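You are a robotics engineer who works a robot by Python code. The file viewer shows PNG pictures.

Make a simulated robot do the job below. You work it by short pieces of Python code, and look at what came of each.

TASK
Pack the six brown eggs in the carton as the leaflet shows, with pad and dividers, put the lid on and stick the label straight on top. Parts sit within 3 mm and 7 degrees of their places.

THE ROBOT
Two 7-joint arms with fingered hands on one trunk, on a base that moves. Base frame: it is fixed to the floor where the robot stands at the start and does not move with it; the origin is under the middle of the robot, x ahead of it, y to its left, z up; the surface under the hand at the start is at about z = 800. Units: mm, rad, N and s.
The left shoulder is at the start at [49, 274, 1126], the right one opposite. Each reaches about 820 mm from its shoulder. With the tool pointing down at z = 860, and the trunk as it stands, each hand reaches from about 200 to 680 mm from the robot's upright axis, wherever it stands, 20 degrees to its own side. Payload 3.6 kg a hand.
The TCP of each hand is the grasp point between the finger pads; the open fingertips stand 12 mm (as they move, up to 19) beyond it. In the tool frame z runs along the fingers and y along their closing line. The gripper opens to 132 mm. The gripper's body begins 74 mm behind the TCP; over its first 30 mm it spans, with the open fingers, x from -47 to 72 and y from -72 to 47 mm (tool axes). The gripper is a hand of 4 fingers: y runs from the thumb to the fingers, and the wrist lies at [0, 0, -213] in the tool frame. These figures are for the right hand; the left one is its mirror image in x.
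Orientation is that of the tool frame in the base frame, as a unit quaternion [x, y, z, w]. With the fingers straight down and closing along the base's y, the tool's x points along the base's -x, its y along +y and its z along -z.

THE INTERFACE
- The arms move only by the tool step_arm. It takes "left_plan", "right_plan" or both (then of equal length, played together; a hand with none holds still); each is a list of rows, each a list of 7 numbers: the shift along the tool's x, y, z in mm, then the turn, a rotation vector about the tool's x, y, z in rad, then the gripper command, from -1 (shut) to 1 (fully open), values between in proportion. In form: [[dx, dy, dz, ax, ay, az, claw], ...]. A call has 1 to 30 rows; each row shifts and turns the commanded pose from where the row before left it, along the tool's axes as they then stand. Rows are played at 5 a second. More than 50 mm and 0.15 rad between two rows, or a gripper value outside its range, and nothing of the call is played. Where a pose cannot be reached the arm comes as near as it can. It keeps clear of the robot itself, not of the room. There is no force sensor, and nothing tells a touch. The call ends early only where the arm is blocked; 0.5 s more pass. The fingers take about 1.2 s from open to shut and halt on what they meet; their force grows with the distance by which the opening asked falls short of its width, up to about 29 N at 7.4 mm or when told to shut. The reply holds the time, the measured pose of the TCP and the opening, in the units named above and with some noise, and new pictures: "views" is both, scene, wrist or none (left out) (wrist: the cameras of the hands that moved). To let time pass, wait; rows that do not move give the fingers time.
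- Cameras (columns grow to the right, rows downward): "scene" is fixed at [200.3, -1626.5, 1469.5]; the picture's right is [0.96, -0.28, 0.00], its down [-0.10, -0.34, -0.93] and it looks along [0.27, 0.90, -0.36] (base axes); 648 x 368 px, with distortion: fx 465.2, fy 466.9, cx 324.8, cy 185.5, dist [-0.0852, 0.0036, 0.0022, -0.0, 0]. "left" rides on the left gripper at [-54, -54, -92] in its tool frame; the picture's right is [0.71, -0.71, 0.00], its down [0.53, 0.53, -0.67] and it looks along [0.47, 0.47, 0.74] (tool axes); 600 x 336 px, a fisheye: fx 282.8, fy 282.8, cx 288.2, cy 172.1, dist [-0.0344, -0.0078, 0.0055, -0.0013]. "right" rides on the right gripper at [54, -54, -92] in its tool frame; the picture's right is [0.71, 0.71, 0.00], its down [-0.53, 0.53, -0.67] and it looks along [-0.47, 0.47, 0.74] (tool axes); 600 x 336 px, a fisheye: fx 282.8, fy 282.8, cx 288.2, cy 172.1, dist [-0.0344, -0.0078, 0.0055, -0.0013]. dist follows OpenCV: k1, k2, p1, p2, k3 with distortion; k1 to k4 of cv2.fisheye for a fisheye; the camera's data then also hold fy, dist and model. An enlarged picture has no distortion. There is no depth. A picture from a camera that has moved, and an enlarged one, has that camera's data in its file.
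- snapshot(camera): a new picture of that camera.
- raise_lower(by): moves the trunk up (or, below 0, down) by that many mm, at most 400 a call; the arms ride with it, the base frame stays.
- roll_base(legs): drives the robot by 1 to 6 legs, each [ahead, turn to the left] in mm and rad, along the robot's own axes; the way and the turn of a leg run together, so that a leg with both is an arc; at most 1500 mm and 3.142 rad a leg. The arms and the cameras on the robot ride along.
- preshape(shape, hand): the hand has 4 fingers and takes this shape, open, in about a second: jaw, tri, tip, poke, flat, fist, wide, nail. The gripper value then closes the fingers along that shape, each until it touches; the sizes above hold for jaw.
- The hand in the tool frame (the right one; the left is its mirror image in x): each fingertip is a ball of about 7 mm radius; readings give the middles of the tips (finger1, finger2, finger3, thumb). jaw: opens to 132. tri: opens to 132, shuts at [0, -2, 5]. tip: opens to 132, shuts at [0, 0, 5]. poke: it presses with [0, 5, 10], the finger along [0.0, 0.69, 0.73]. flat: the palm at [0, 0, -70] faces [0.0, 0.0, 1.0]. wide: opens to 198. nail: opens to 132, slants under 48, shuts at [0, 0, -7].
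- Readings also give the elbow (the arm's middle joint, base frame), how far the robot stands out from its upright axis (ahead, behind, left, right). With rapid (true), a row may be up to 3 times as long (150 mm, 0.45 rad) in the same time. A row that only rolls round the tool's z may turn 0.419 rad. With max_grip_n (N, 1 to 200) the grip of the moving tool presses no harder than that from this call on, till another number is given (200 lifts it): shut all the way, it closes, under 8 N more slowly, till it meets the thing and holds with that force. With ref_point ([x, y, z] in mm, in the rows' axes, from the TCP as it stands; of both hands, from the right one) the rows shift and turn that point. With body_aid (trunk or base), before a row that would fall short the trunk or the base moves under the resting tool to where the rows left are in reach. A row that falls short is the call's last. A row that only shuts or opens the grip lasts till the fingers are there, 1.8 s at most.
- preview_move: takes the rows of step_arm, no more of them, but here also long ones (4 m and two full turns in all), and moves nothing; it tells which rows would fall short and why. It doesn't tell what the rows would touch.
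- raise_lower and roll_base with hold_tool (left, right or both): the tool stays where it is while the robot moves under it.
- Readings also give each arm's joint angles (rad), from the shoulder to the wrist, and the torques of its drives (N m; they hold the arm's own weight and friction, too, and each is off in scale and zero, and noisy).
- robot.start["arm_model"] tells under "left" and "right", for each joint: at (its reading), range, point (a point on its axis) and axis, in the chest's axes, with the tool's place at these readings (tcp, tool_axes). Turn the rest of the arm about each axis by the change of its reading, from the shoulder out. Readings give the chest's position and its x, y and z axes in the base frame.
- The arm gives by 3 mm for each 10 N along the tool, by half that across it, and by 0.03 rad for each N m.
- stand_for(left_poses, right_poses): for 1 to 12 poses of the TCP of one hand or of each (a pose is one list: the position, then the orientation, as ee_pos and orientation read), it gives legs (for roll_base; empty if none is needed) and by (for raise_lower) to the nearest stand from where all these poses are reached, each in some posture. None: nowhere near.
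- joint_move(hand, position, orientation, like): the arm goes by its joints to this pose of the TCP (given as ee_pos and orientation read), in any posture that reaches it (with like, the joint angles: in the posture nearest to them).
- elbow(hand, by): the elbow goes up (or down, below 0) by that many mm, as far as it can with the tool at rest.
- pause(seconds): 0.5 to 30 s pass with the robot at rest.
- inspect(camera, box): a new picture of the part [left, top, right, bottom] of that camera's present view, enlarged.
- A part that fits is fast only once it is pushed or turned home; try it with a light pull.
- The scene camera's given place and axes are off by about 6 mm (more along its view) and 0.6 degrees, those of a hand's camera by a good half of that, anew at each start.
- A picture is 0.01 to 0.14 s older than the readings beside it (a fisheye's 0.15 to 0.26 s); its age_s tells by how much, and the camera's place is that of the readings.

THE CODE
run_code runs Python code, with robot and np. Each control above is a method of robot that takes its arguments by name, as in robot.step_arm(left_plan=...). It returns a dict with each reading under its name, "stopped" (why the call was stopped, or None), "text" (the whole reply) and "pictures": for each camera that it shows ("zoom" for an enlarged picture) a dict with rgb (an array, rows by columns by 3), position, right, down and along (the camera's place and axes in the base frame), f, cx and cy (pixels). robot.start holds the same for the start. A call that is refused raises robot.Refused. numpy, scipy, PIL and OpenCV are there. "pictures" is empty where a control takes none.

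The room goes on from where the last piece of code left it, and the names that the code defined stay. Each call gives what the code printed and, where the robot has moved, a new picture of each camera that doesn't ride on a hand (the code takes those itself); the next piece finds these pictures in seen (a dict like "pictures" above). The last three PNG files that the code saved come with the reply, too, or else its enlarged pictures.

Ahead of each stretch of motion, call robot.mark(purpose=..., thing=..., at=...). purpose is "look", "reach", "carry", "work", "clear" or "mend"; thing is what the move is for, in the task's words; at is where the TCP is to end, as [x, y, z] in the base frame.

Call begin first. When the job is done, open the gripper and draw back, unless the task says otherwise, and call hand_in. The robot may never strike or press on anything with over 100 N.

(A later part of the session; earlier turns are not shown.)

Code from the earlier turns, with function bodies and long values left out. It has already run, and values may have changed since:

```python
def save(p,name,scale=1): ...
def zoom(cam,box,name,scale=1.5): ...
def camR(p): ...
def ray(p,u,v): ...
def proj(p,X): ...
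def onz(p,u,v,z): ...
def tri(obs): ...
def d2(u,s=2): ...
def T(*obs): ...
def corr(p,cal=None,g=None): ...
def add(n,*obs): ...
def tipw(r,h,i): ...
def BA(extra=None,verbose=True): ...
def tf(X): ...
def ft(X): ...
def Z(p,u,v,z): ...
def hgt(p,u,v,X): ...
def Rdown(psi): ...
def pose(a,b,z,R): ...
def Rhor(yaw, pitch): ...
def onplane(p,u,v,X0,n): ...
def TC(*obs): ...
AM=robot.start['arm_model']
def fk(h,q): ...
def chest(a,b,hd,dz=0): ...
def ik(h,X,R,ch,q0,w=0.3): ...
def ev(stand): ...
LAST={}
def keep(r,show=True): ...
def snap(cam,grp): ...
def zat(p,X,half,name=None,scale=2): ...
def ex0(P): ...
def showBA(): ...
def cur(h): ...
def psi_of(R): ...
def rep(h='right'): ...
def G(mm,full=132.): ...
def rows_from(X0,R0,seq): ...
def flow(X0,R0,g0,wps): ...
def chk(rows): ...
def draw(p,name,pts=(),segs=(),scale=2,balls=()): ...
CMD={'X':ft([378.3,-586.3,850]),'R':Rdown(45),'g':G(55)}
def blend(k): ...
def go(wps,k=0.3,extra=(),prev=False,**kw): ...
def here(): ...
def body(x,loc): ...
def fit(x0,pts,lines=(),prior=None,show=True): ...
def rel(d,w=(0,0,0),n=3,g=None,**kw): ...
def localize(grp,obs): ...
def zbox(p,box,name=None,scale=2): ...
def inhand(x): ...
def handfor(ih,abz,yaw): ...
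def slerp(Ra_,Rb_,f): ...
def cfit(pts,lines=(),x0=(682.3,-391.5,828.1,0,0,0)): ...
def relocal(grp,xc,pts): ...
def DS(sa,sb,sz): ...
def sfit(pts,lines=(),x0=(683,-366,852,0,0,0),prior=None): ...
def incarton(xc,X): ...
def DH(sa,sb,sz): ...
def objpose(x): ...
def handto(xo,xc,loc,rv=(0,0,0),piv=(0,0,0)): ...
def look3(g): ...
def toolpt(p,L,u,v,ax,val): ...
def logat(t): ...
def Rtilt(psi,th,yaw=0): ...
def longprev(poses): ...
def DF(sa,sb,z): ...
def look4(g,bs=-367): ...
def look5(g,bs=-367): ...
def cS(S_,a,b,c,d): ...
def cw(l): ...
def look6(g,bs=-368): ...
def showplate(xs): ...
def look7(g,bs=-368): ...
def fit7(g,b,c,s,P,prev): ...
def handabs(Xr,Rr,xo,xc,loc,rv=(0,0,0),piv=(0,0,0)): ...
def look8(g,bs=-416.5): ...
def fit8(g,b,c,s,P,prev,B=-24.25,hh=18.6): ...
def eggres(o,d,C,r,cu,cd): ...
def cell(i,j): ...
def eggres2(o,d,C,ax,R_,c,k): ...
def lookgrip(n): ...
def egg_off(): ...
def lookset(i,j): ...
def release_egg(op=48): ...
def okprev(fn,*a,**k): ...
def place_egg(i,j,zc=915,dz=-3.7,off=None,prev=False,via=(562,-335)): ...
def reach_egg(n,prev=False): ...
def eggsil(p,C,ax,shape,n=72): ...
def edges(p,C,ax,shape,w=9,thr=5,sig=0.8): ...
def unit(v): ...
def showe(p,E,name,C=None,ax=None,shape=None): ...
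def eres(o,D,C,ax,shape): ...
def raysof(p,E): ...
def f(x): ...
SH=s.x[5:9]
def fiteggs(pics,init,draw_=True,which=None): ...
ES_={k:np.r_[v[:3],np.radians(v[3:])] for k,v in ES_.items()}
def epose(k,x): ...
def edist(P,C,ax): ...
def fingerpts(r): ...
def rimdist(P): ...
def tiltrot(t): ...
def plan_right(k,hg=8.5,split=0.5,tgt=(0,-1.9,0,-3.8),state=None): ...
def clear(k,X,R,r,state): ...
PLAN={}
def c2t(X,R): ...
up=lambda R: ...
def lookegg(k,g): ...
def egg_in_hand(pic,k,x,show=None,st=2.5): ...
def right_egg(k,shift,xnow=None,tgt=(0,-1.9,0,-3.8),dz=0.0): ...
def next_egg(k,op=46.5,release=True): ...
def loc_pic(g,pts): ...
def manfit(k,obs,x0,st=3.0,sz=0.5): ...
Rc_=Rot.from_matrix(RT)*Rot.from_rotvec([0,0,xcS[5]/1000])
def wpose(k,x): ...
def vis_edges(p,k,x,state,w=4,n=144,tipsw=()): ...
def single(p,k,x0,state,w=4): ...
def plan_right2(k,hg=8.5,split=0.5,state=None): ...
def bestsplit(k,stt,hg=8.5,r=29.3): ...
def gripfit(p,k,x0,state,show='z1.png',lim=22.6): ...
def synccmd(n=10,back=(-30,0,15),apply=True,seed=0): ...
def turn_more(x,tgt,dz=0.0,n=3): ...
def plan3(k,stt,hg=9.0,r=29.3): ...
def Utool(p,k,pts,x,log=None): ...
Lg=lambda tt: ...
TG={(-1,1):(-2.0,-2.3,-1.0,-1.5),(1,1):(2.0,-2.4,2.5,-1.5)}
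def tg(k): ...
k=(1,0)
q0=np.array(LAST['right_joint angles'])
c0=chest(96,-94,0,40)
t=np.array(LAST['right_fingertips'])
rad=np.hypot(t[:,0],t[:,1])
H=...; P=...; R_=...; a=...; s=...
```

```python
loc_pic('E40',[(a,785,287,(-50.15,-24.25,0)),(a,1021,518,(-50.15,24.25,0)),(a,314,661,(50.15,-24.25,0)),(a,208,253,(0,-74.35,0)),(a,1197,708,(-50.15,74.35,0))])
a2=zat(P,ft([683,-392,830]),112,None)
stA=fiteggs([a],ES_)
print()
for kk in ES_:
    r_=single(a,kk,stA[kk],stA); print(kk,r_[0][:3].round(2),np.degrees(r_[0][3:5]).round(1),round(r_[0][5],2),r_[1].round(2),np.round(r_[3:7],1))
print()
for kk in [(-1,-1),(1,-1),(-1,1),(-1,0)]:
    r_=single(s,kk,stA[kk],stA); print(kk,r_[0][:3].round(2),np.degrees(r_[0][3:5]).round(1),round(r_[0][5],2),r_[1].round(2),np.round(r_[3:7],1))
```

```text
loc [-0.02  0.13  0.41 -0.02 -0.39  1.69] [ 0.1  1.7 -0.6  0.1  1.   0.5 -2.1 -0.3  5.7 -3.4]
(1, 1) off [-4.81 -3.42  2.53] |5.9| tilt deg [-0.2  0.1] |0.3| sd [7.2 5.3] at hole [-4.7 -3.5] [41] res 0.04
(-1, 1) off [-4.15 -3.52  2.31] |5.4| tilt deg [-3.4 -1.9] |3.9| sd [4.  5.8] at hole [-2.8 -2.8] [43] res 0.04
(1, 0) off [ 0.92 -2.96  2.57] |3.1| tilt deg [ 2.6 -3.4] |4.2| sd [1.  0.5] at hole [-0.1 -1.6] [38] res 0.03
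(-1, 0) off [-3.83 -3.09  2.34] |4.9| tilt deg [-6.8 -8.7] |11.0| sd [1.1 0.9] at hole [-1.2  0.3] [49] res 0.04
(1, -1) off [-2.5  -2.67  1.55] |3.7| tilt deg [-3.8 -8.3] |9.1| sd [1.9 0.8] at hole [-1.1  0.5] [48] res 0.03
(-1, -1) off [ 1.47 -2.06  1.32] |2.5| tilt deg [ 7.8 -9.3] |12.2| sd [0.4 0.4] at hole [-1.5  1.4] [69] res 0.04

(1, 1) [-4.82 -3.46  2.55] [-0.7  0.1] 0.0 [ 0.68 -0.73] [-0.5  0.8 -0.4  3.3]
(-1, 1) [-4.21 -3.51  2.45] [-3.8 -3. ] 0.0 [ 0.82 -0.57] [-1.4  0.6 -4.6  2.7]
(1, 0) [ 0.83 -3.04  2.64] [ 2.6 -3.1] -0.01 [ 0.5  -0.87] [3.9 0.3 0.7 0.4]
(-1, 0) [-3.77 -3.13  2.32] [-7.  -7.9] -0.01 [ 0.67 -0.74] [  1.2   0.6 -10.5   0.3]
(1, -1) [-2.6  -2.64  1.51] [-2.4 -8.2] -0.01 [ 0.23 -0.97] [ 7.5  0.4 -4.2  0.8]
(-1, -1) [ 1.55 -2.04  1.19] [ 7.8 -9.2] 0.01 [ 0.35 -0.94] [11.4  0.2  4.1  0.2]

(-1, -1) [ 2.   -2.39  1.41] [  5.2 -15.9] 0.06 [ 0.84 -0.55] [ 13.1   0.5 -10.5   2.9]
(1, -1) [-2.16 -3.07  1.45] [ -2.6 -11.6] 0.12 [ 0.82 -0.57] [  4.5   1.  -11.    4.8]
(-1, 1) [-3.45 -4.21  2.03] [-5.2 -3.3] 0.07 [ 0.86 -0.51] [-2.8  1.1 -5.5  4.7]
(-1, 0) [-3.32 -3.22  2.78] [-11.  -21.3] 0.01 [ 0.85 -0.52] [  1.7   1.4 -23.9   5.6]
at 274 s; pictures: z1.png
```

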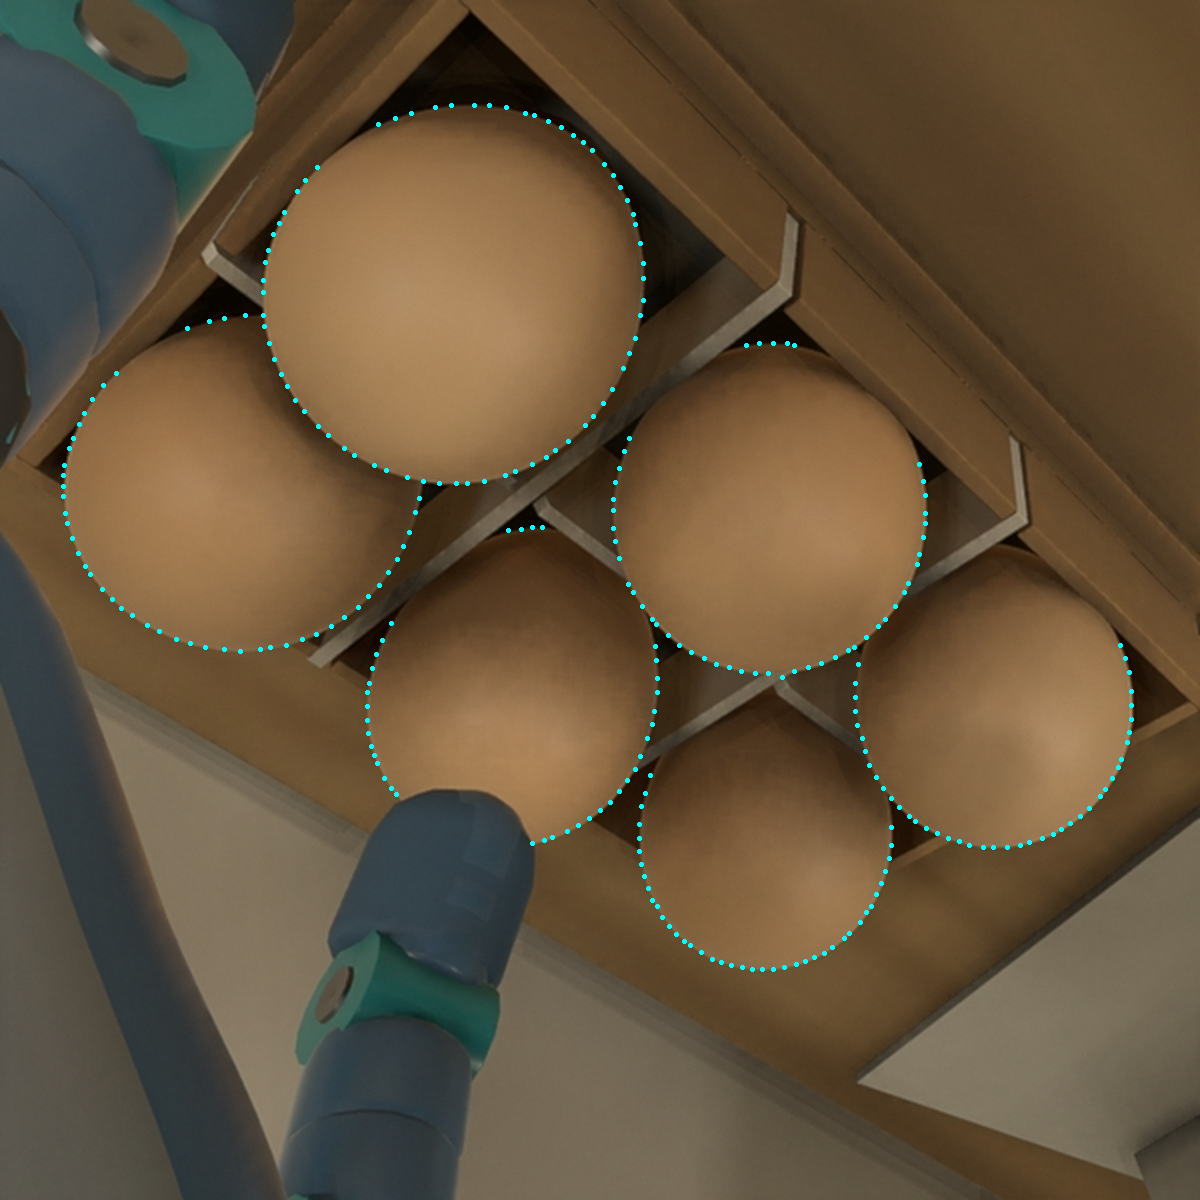

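```python
a_old=a; s_old=s
def meas(a_,st_):
    o={}
    for kk in st_:
        r_=single(a_,kk,st_[kk],st_); o[kk]=r_[0][:5]; print(kk,r_[0][:3].round(2),np.degrees(r_[0][3:5]).round(1),round(r_[0][5],2),r_[1].round(2),np.round(r_[3:7],1))
    return o
r=keep(robot.pause(seconds=8))
P=snap('right','E41'); a=zat(P,ft([683,-392,830]),100,'z1.png'); S_=snap('scene','s'); s=zat(S_,ft([683,-392,835]),18,'z2.png')
loc_pic('E41',[(a,785,287,(-50.15,-24.25,0)),(a,1021,518,(-50.15,24.25,0)),(a,314,661,(50.15,-24.25,0)),(a,208,253,(0,-74.35,0)),(a,1197,708,(-50.15,74.35,0))])
o0=meas(a_old,stA); print(); o1=meas(a,stA)
from PIL import Image
d=np.clip(128+4*(s['rgb'].astype(float)/s['rgb'].mean()-s_old['rgb'].astype(float)/s_old['rgb'].mean())*100,0,255).astype(np.uint8)
Image.fromarray(d).resize((d.shape[1]*2,d.shape[0]*2)).save('z3.png')
```

```text
loc [-0.14  0.03  0.29 -0.15 -0.13  1.36] [ 0.2  1.7 -0.6  0.1  0.9  0.4 -2.1 -0.4  5.7 -3.3]
(1, 1) [-4.82 -3.46  2.55] [-0.7  0.1] 0.0 [ 0.68 -0.73] [-0.5  0.8 -0.4  3.3]
(-1, 1) [-4.21 -3.51  2.45] [-3.8 -3. ] 0.0 [ 0.82 -0.57] [-1.4  0.6 -4.6  2.7]
(1, 0) [ 0.83 -3.04  2.64] [ 2.6 -3.1] -0.01 [ 0.5  -0.87] [3.9 0.3 0.7 0.4]
(-1, 0) [-3.77 -3.13  2.32] [-7.  -7.9] -0.01 [ 0.67 -0.74] [  1.2   0.6 -10.5   0.3]
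(1, -1) [-2.6  -2.64  1.51] [-2.4 -8.2] -0.01 [ 0.23 -0.97] [ 7.5  0.4 -4.2  0.8]
(-1, -1) [ 1.55 -2.04  1.19] [ 7.8 -9.2] 0.01 [ 0.35 -0.94] [11.4  0.2  4.1  0.2]

(1, 1) [-4.77 -3.77  2.46] [-0.7 -0.3] 0.02 [ 0.68 -0.73] [-0.2  0.6 -0.7  3. ]
(-1, 1) [-3.98 -3.53  2.62] [-6.8 -7. ] 0.02 [ 0.82 -0.57] [-1.6  0.6 -9.6  0.5]
(1, 0) [ 0.85 -3.39  2.53] [ 2.5 -3.1] -0.01 [ 0.5  -0.87] [4.  0.3 0.6 0.4]
(-1, 0) [-3.91 -3.38  2.32] [-6.9 -8.7] -0.0 [ 0.67 -0.74] [  1.8   0.7 -10.9   0.3]
(1, -1) [-2.62 -3.03  1.48] [-3.6 -8.2] -0.0 [ 0.23 -0.97] [ 7.2  0.4 -5.4  0.8]
(-1, -1) [ 1.49 -2.29  1.01] [ 7.8 -9.3] 0.03 [ 0.35 -0.94] [11.4  0.2  4.1  0.2]
at 282 s; pictures: scene, z1.png, z2.png, z3.png
```

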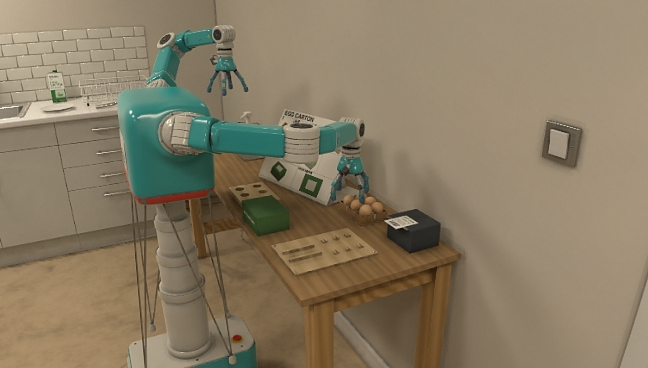

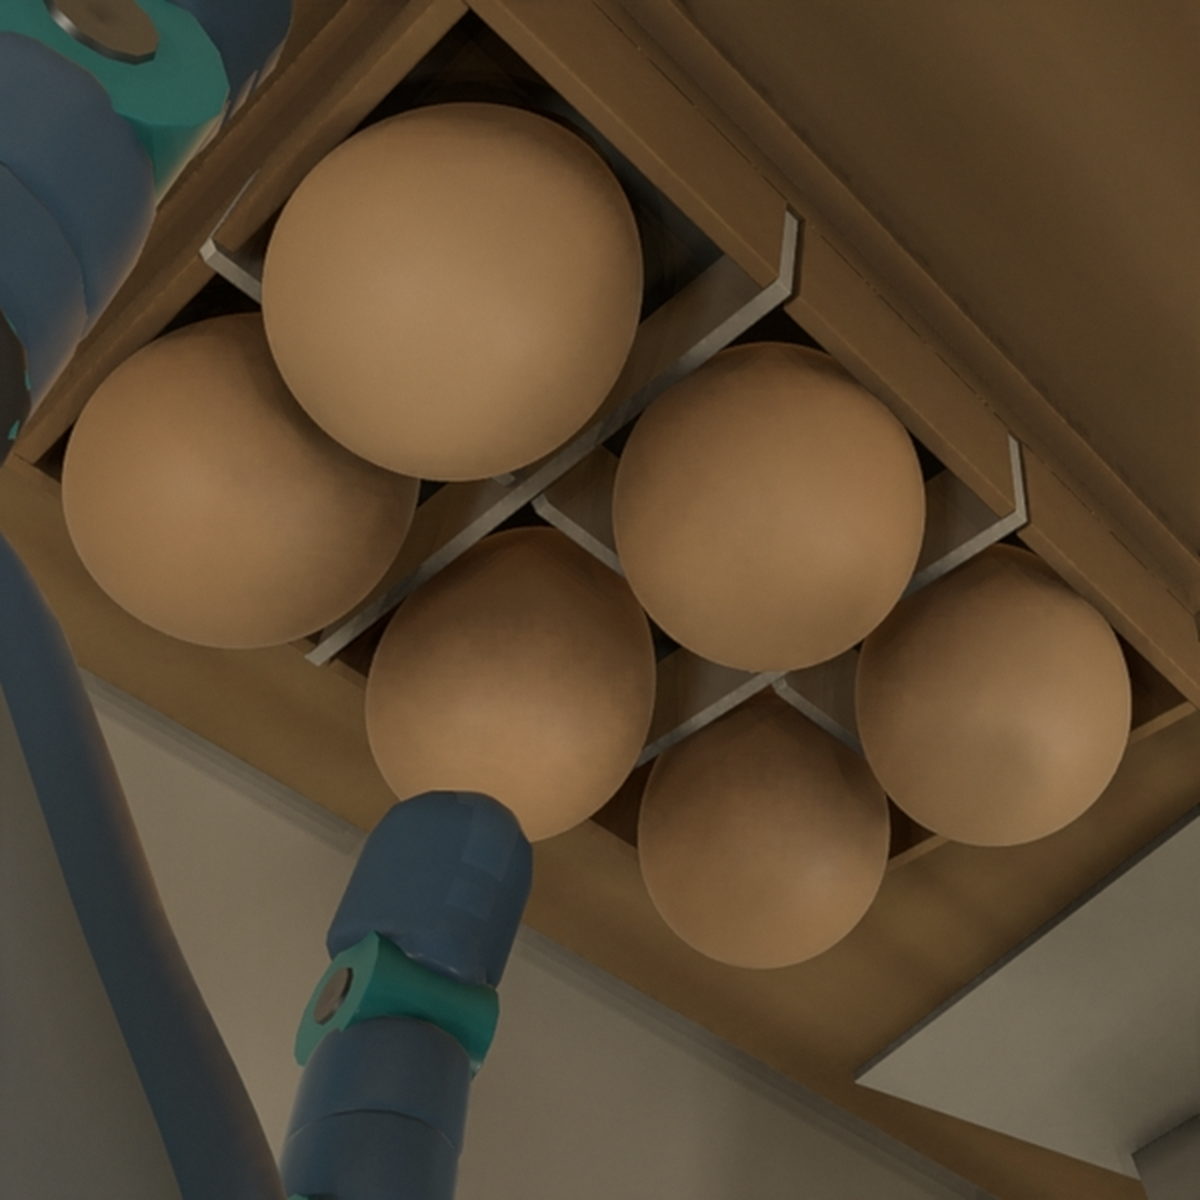

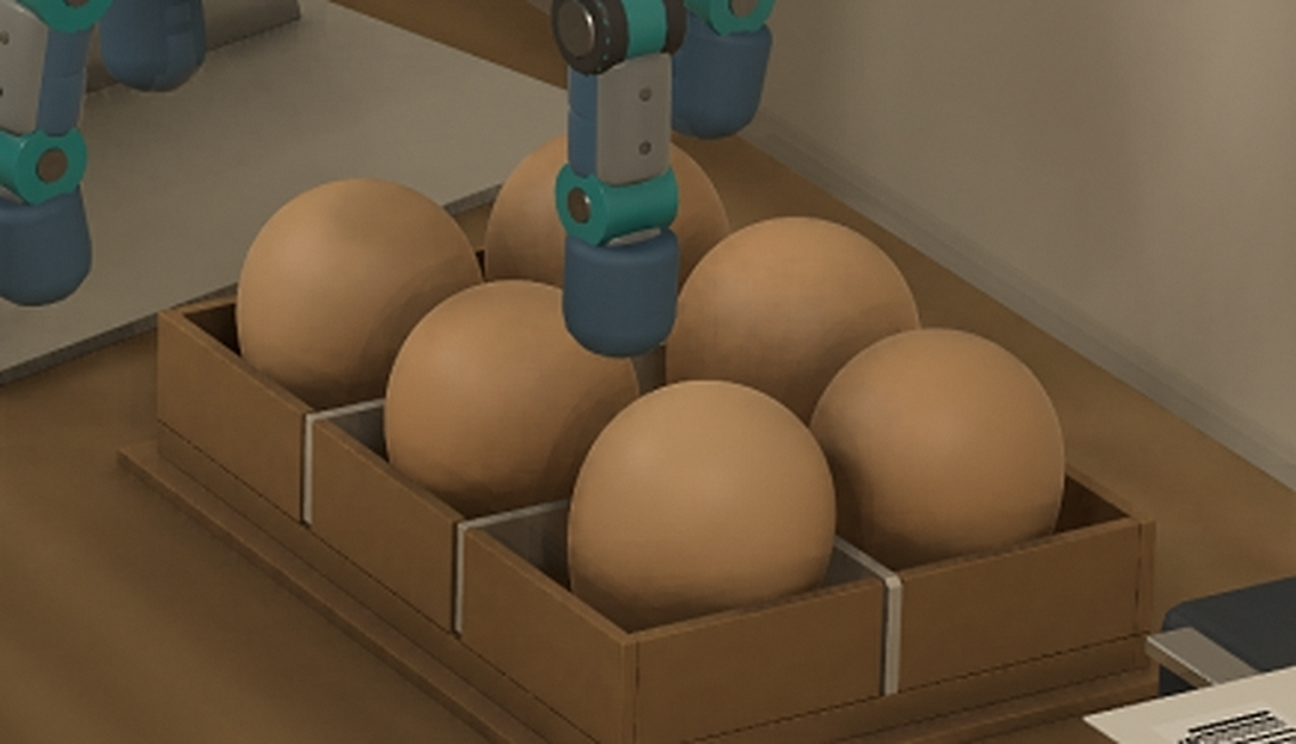

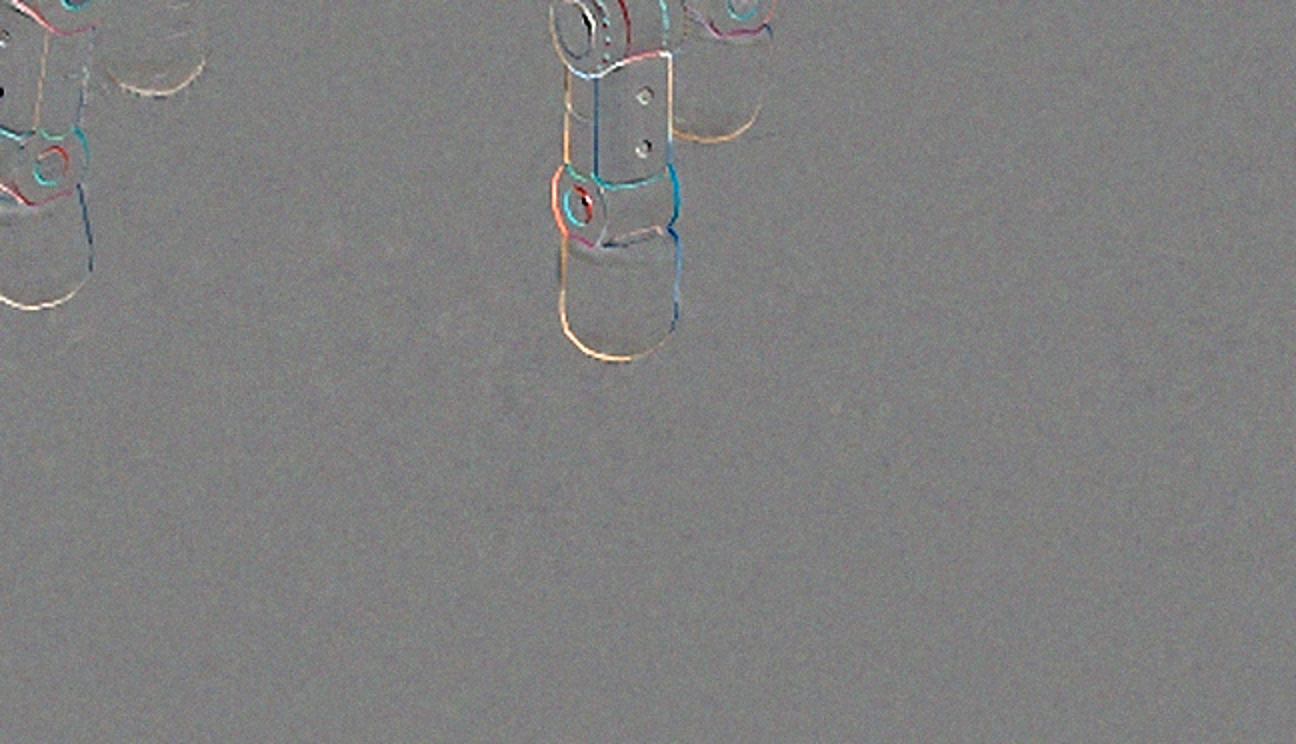

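```python
ZZ={}
cur_st={kk:v.copy() for kk,v in o1.items()}
for kk in ES_:
    ZZ[kk]=zat(P,ft(np.r_[cell(*kk)[:2]-2,830]),42 if kk[1]<0 else 34,None)
import PIL.Image as PI
tiles=[]
for kk in ES_:
    r_=single(ZZ[kk],kk,cur_st[kk],cur_st,w=7); print(kk,r_[0][:3].round(2),np.degrees(r_[0][3:5]).round(1),round(r_[0][5],2),r_[1].round(2),np.round(r_[3:7],1),r_[7])
    e,o,D=vis_edges(ZZ[kk],kk,r_[0][:5],cur_st,w=4); showe(ZZ[kk],e,'t.png',*wpose(kk,r_[0][:5]),SH[:3])
    im=np.array(PI.open('t.png').convert('RGB').resize((640,640),PI.LANCZOS)).astype(float); tiles.append((255*(im/255)**0.6).astype(np.uint8))
PI.fromarray(np.vstack([np.hstack(tiles[:3]),np.hstack(tiles[3:])])).save('z1.png')
```

```text
(1, 1) [-4.62 -3.54  2.53] [-2.  -1.1] -0.03 [ 0.68 -0.73] [-0.6  0.5 -2.2  2.5] 85
(-1, 1) [-3.9  -3.37  2.56] [-7.  -6.4] -0.03 [ 0.82 -0.57] [-2.1  0.6 -9.2  0.4] 89
(1, 0) [ 1.   -3.21  2.5 ] [ 2.3 -3.2] -0.04 [ 0.5  -0.86] [4.  0.3 0.4 0.4] 77
(-1, 0) [-3.81 -3.28  2.24] [-7.4 -8.3] -0.02 [ 0.67 -0.74] [  1.2   0.7 -11.    0.3] 99
(1, -1) [-2.63 -2.96  1.44] [-3.2 -8.3] -0.02 [ 0.23 -0.97] [ 7.3  0.4 -5.   0.7] 94
(-1, -1) [ 1.61 -2.15  0.84] [ 7.7 -9.3] 0.07 [ 0.35 -0.94] [11.4  0.2  4.   0.2] 133
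at 282 s; pictures: t.png, z1.png
```

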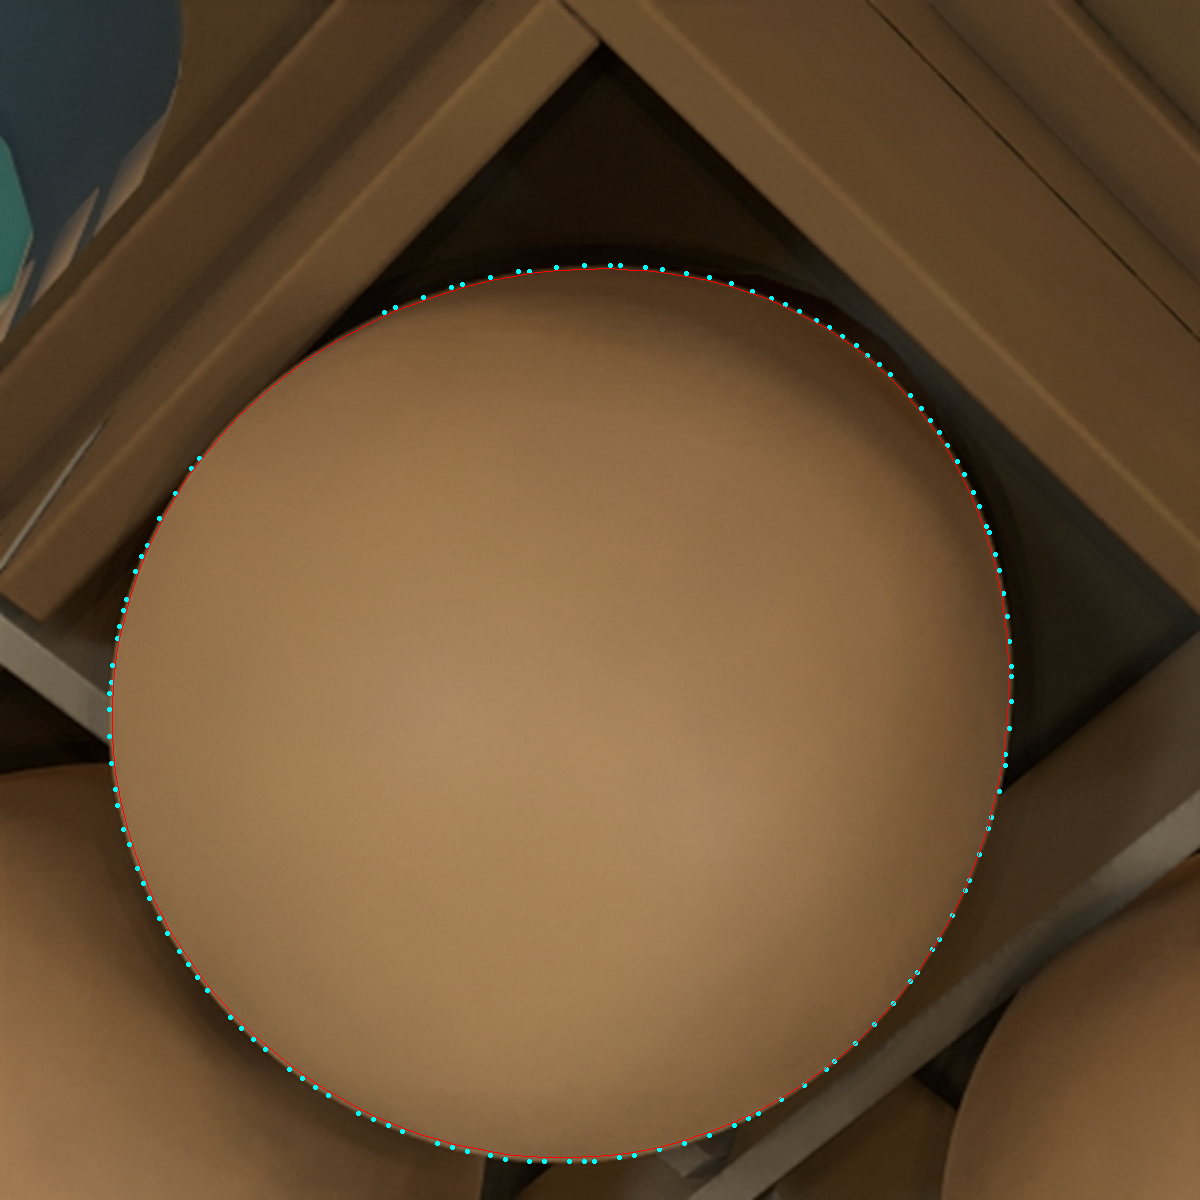

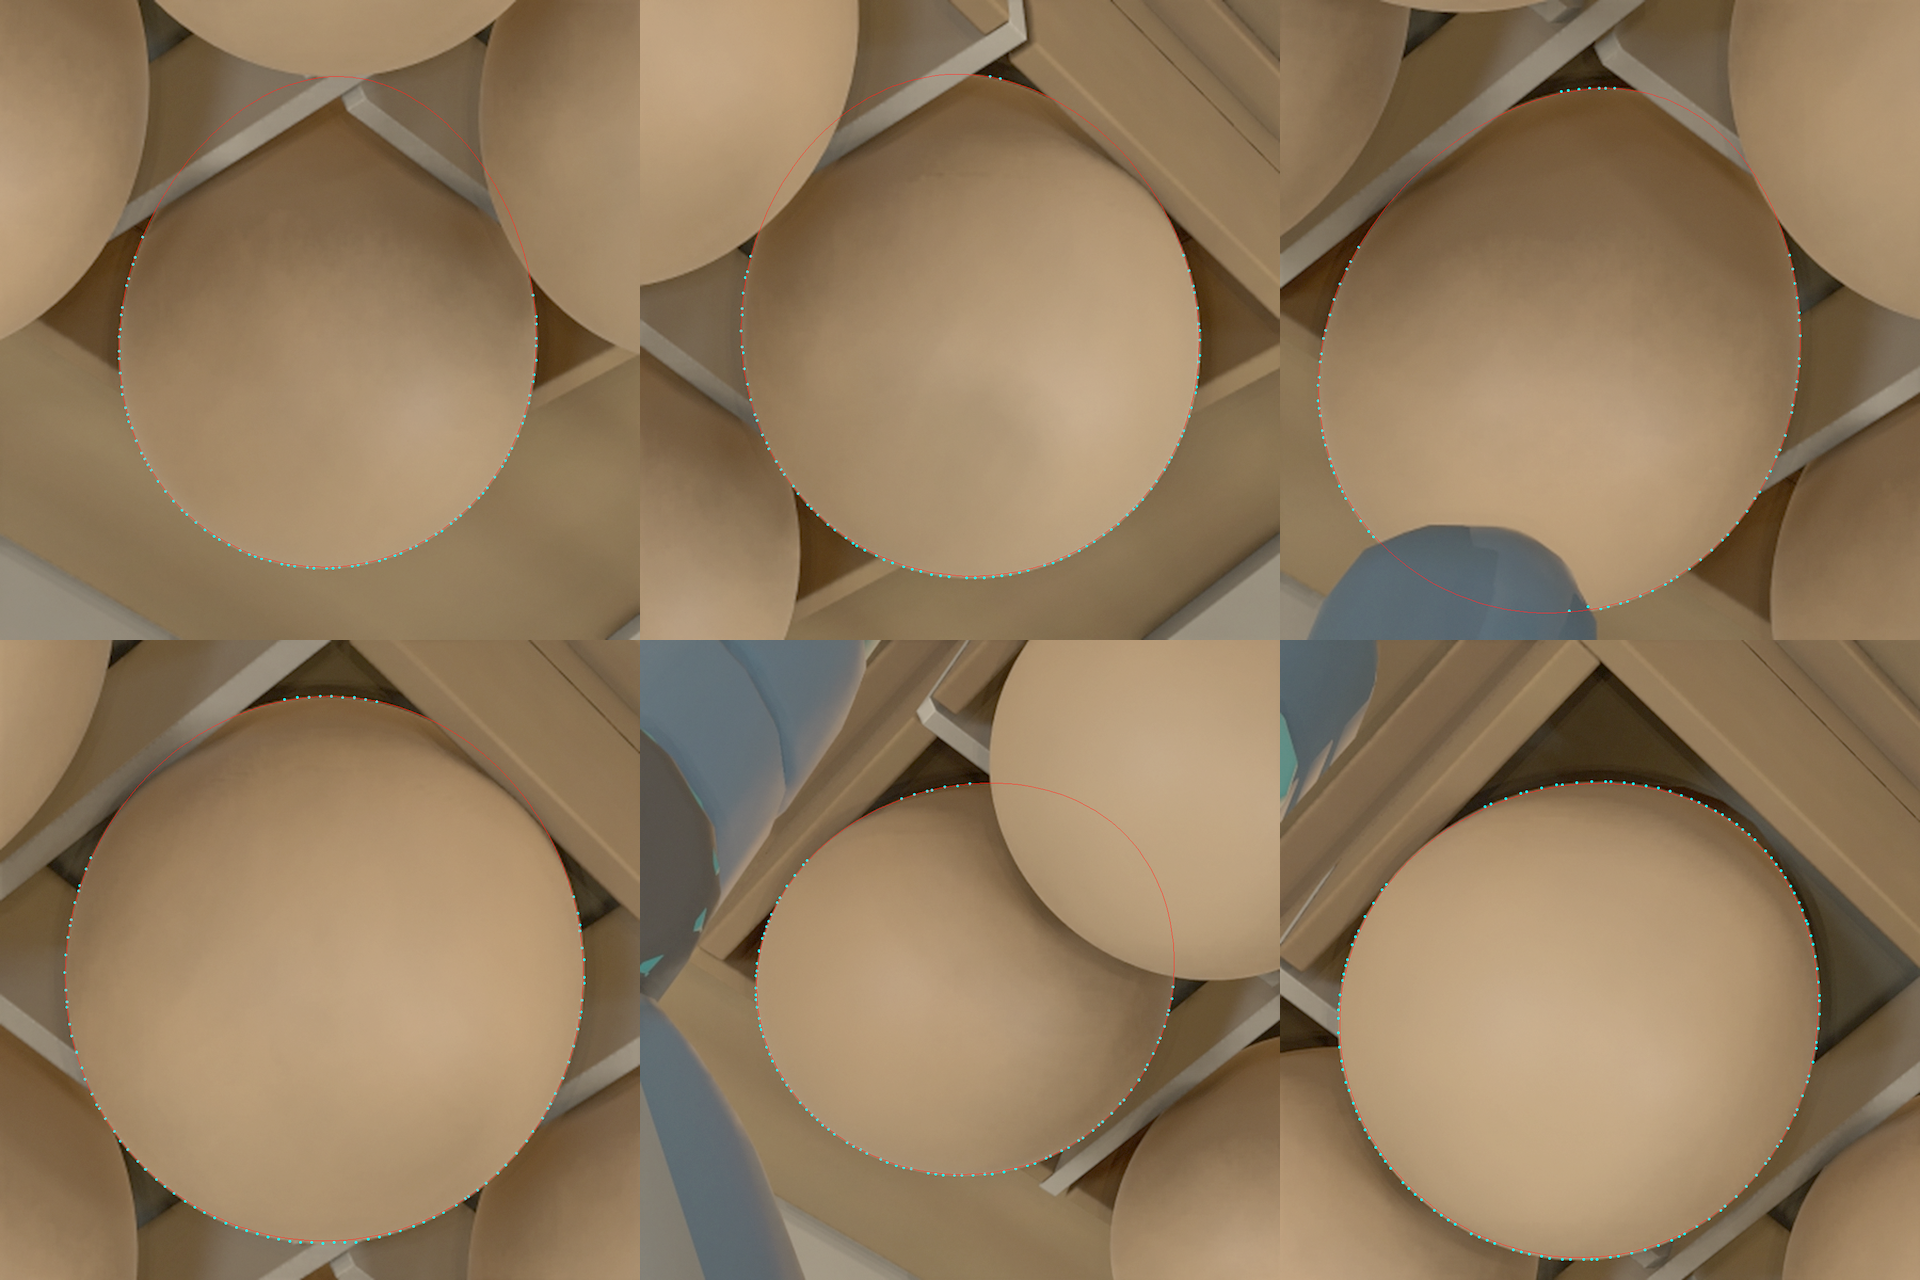

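```python
for kk,v in {(-1,-1):(1.9,-1.85,1.45,7.7,-9.3),(1,-1):(-2.3,-1.9,1.6,-3.2,-8.3),(-1,0):(-2.0,-1.9,1.5,-7.4,-8.3),(-1,1):(-2.0,-2.05,1.6,-7,-6.4),(1,0):(2.3,-2.3,1.8,2.6,-3.2),(1,1):(-2.3,-2.3,1.8,-2.8,-2.5)}.items():
    ES_[kk]=np.r_[v[:3],np.radians(v[3:])]; sg=np.sign(v[0]); TG[kk]=(1.7*sg,-1.7,1.6*sg,-1.6)
s_ref=s
def sdiff(s1,s0,name='z2.png'):
    d=np.clip(128+4*(s1['rgb'].astype(float)/s1['rgb'].mean()-s0['rgb'].astype(float)/s0['rgb'].mean())*100,0,255).astype(np.uint8)
    im=np.vstack([s1['rgb'],d]); PI.fromarray(im).resize((int(im.shape[1]*1.6),int(im.shape[0]*1.6)),PI.LANCZOS).save(name)
SS={282:s}
def lookegg2(k,g):
    C=cell(*k); P=snap('right',g); a=zat(P,ft([C[0]*0.7+683*0.3,C[1]+5,830]),115,'z1.png'); s=zat(snap('scene','s'),ft([683,-392,835]),18,None)
    sdiff(s,SS[max(SS)]); SS[LAST['t']]=s; save(P,'z3.png',2); return P,a,s
k=(-1,-1); plan3(k,ES_)
A,B,xt=PLAN[k]; XA,RA_=c2t(*A); print(XA,psi_of(RA_))
robot.mark(purpose='mend',thing='egg',at=list(map(float,ft(XA))))
op=46.5
go([((650,-438,892),slerp(CMD['R'],RA_,0.8),G(55),5),(XA+24*up(RA_),RA_,G(op),3),(XA,RA_,G(op),4)],k=0.3,extra=[G(op)]*2); print(LAST['right_fingertips'])
P,a,s=lookegg2(k,'E42')
```

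```text
(-1, -1) clear 2.9 (0, np.float64(0.0), np.float64(0.5)) [[39.4  4.9  3.3  3.1 40.4  3.2  5.3  4.4]
 [ 6.2  9.7  9.   6.2  7.3  4.9  8.9 11.7]]
[ 662.51 -443.49  848.22] 45.963713023980375
dev [-0.76 -0.43  1.08] [-2.7  1.  -2.7]
right tcp [ 661.75 -443.92  849.3 ] psi 45.80 zaxis [  -2.   64. -998.] gap 46.9 q [1.22, 0.934, -1.216, 1.145, -1.569, 1.391, 1.21] el [ 391.67 -553.4  1106.6 ] t 284.6
[[30.0, 0.1, 5.0], [-0.1, 29.1, 5.0], [-28.2, -0.4, 5.1], [0.3, -30.0, 5.0]]
at 285 s; pictures: scene, z1.png, z2.png, z3.png
```

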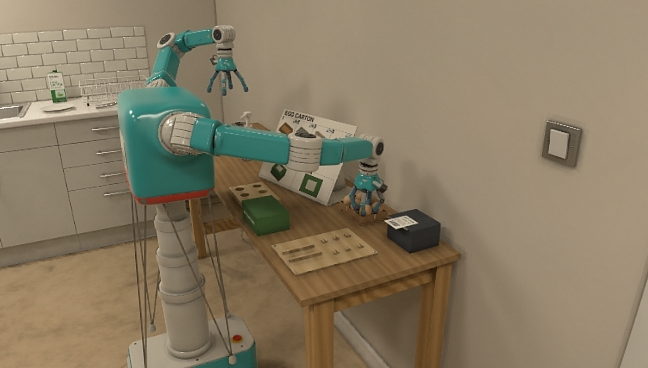

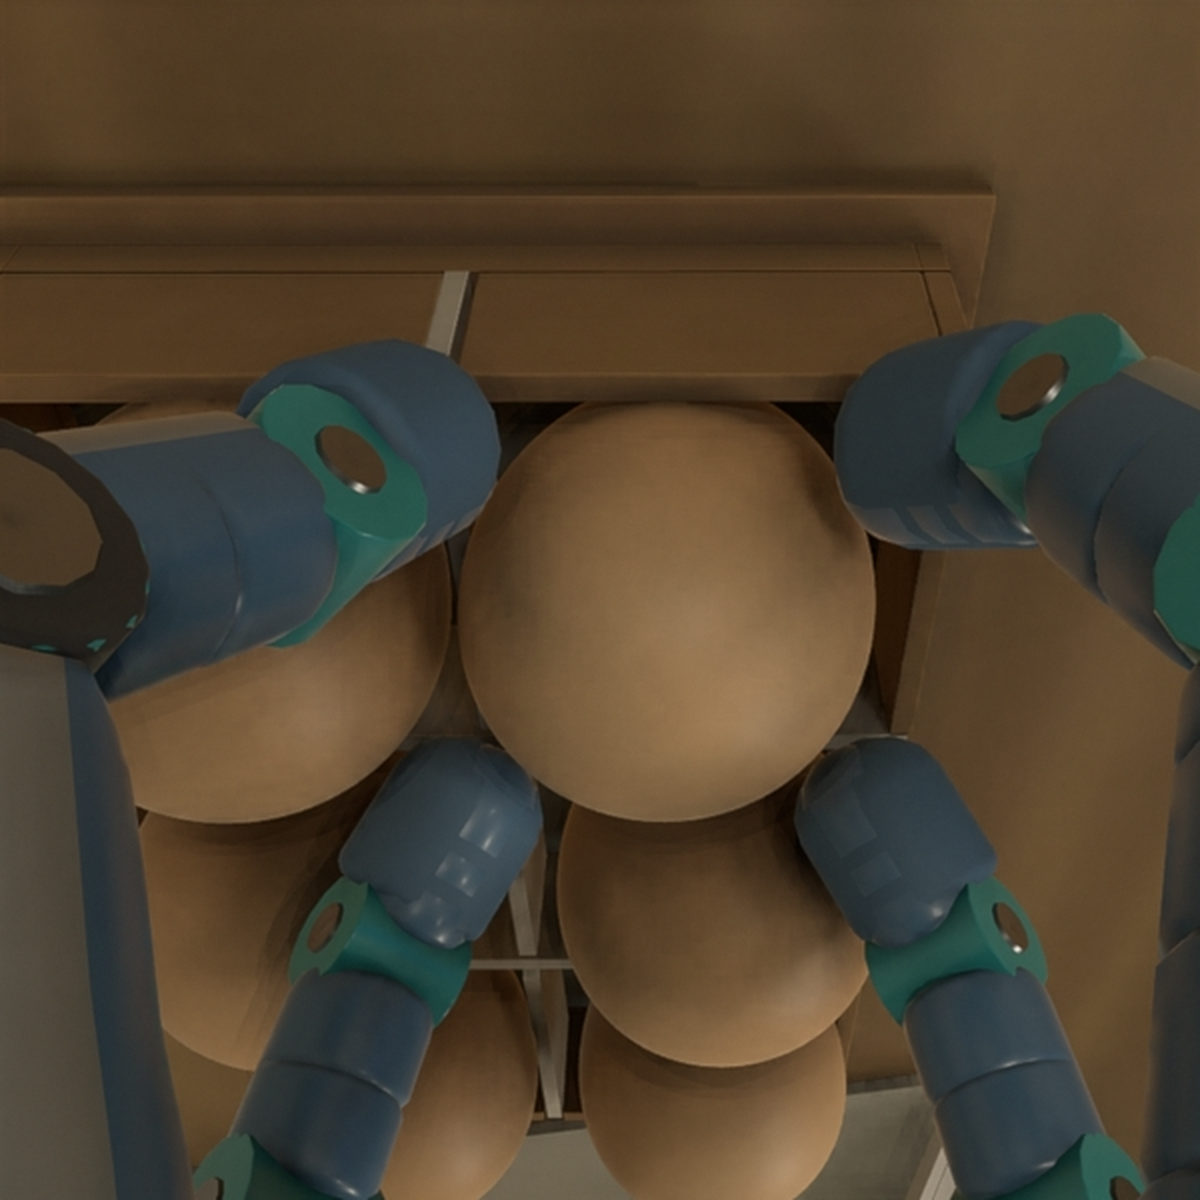

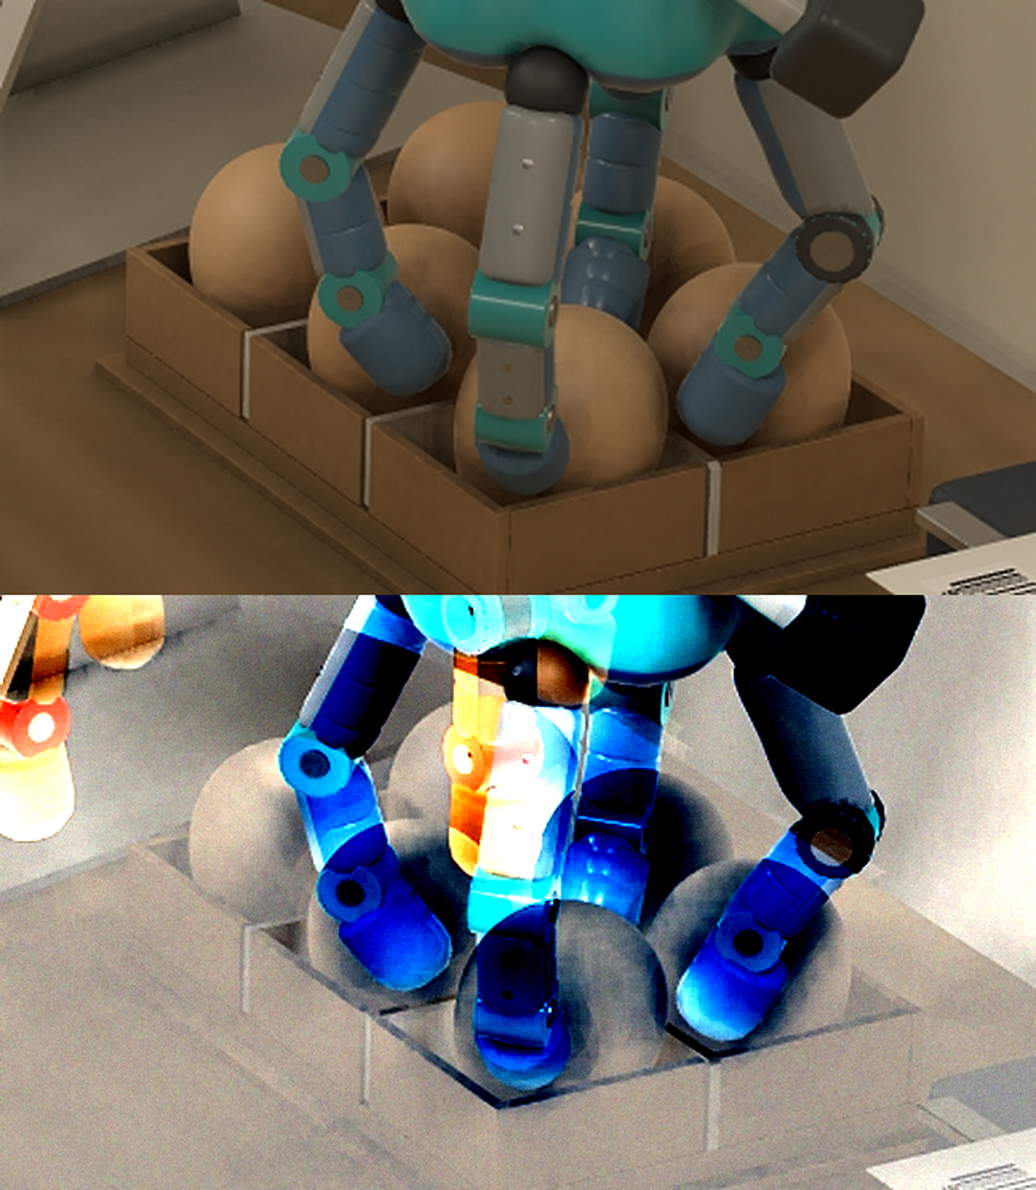

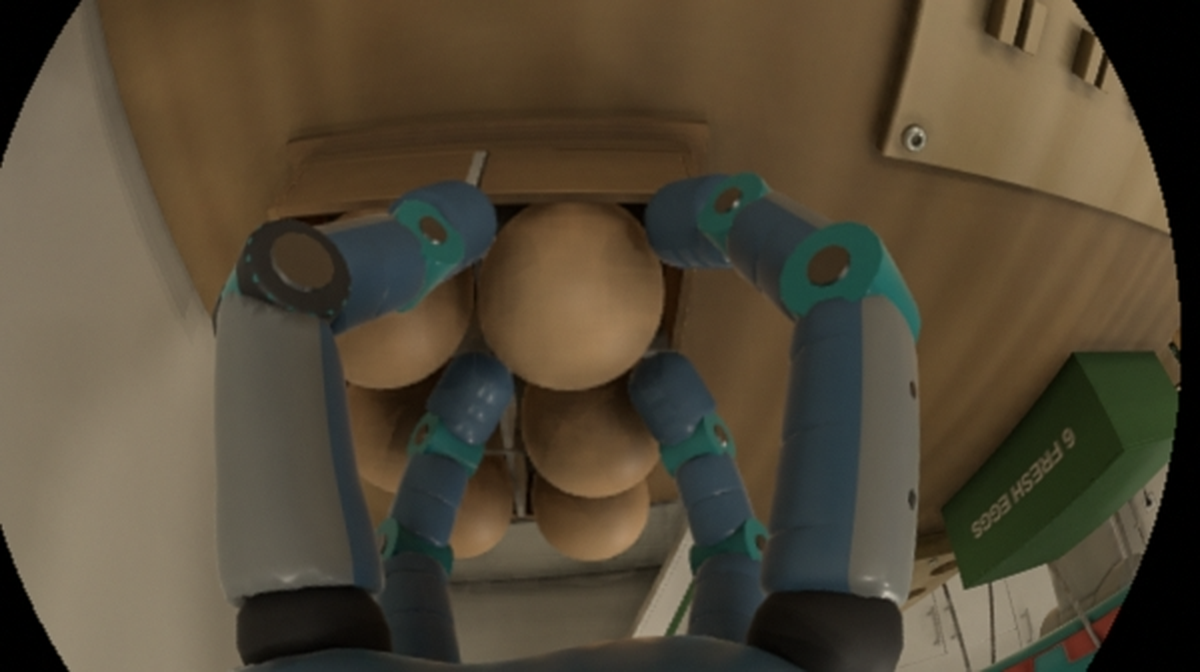

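```python
def right2(k,shift=(0,0,0),dz=0.2):
    x=ES_[k]; tgt=TG[k]; H=here()+np.array(shift,float); R_=CMD['R']
    xt=np.array([tgt[0],tgt[1],1.85,*np.radians(tgt[2:])]); dth=xt[3:]-x[3:]
    C,e=epose(k,x); n=up(R_); Ct=H-13.5*n-4.8*tf(Rc_.apply(e))
    dC=tf(Rc_.apply([xt[0]-x[0],xt[1]-x[1],0]))+[0,0,17.3*(np.cos(np.hypot(*xt[3:]))-np.cos(np.hypot(*x[3:])))+dz]
    away=-0.5*np.r_[np.sign(xt[:2]),0]
    def at(f,lift,aw):
        dR=Rc_*tiltrot(dth*f)*Rc_.inv(); return Ct+f*dC+aw*away+[0,0,lift]+tf(dR.apply(ft(H-Ct))),dR*R_
    X1,R1=at(0.5,1.6,1); X2,R2=at(1,1.0,1); X3,R3=at(1,0,0)
    robot.mark(purpose='mend',thing='egg',at=list(map(float,ft(X3))))
    if np.linalg.norm(shift)>0.2: go([(H,R_,CMD['g'],1)],k=0,extra=[-1],max_grip_n=4)
    else: go([],k=0,extra=[-1],max_grip_n=4)
    t=np.array(LAST['right_fingertips']); rad=np.hypot(t[:,0],t[:,1]); print(rad)
    if rad.max()>26: go([],k=0,extra=[-1])
    go([(H+[0,0,1.2]+0.6*away,R_,-1,1),(X1,R1,-1,2),(X2,R2,-1,2),(X3,R3,-1,1)],k=0,extra=[-1]); print(LAST['right_fingertips'])
    return xt
def lookegg2(k,g):
    C=cell(*k); P=snap('right',g); a=zat(P,ft([C[0]*0.7+683*0.3,C[1]+5,830]),115,'z1.png'); s=zat(snap('scene','s'),ft([683,-392,835]),18,'z2.png')
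    SS[LAST['t']]=s; save(P,'z3.png',2); return P,a,s
xt=right2(k)
P,a,s=lookegg2(k,'E43')
```

```text
dev [-0.47 -0.52  1.16] [-1.9  0.9 -6.3]
right tcp [ 661.81 -444.13  849.7 ] psi 45.55 zaxis [  -2.   64. -998.] gap 34.7 q [1.222, 0.935, -1.215, 1.145, -1.567, 1.391, 1.21] el [ 391.67 -553.4  1106.6 ] t 285.7
[23.91 23.8  23.8  24.1 ]
dev [ 0.28  0.93 -0.13] [ 6.6 -0.7 -0.5]
right tcp [ 660.38 -440.13  849.  ] psi 45.90 zaxis [ 108.  -60. -992.] gap 33.8 q [1.232, 0.979, -1.267, 1.333, -1.73, 1.337, 1.389] el [ 387.   -568.42 1117.1 ] t 287.5
[[23.9, -0.6, 5.2], [-0.3, 23.8, 4.6], [-23.8, 0.0, 4.9], [-0.2, -22.2, 5.2]]
at 288 s; pictures: scene, z1.png, z2.png, z3.png
```

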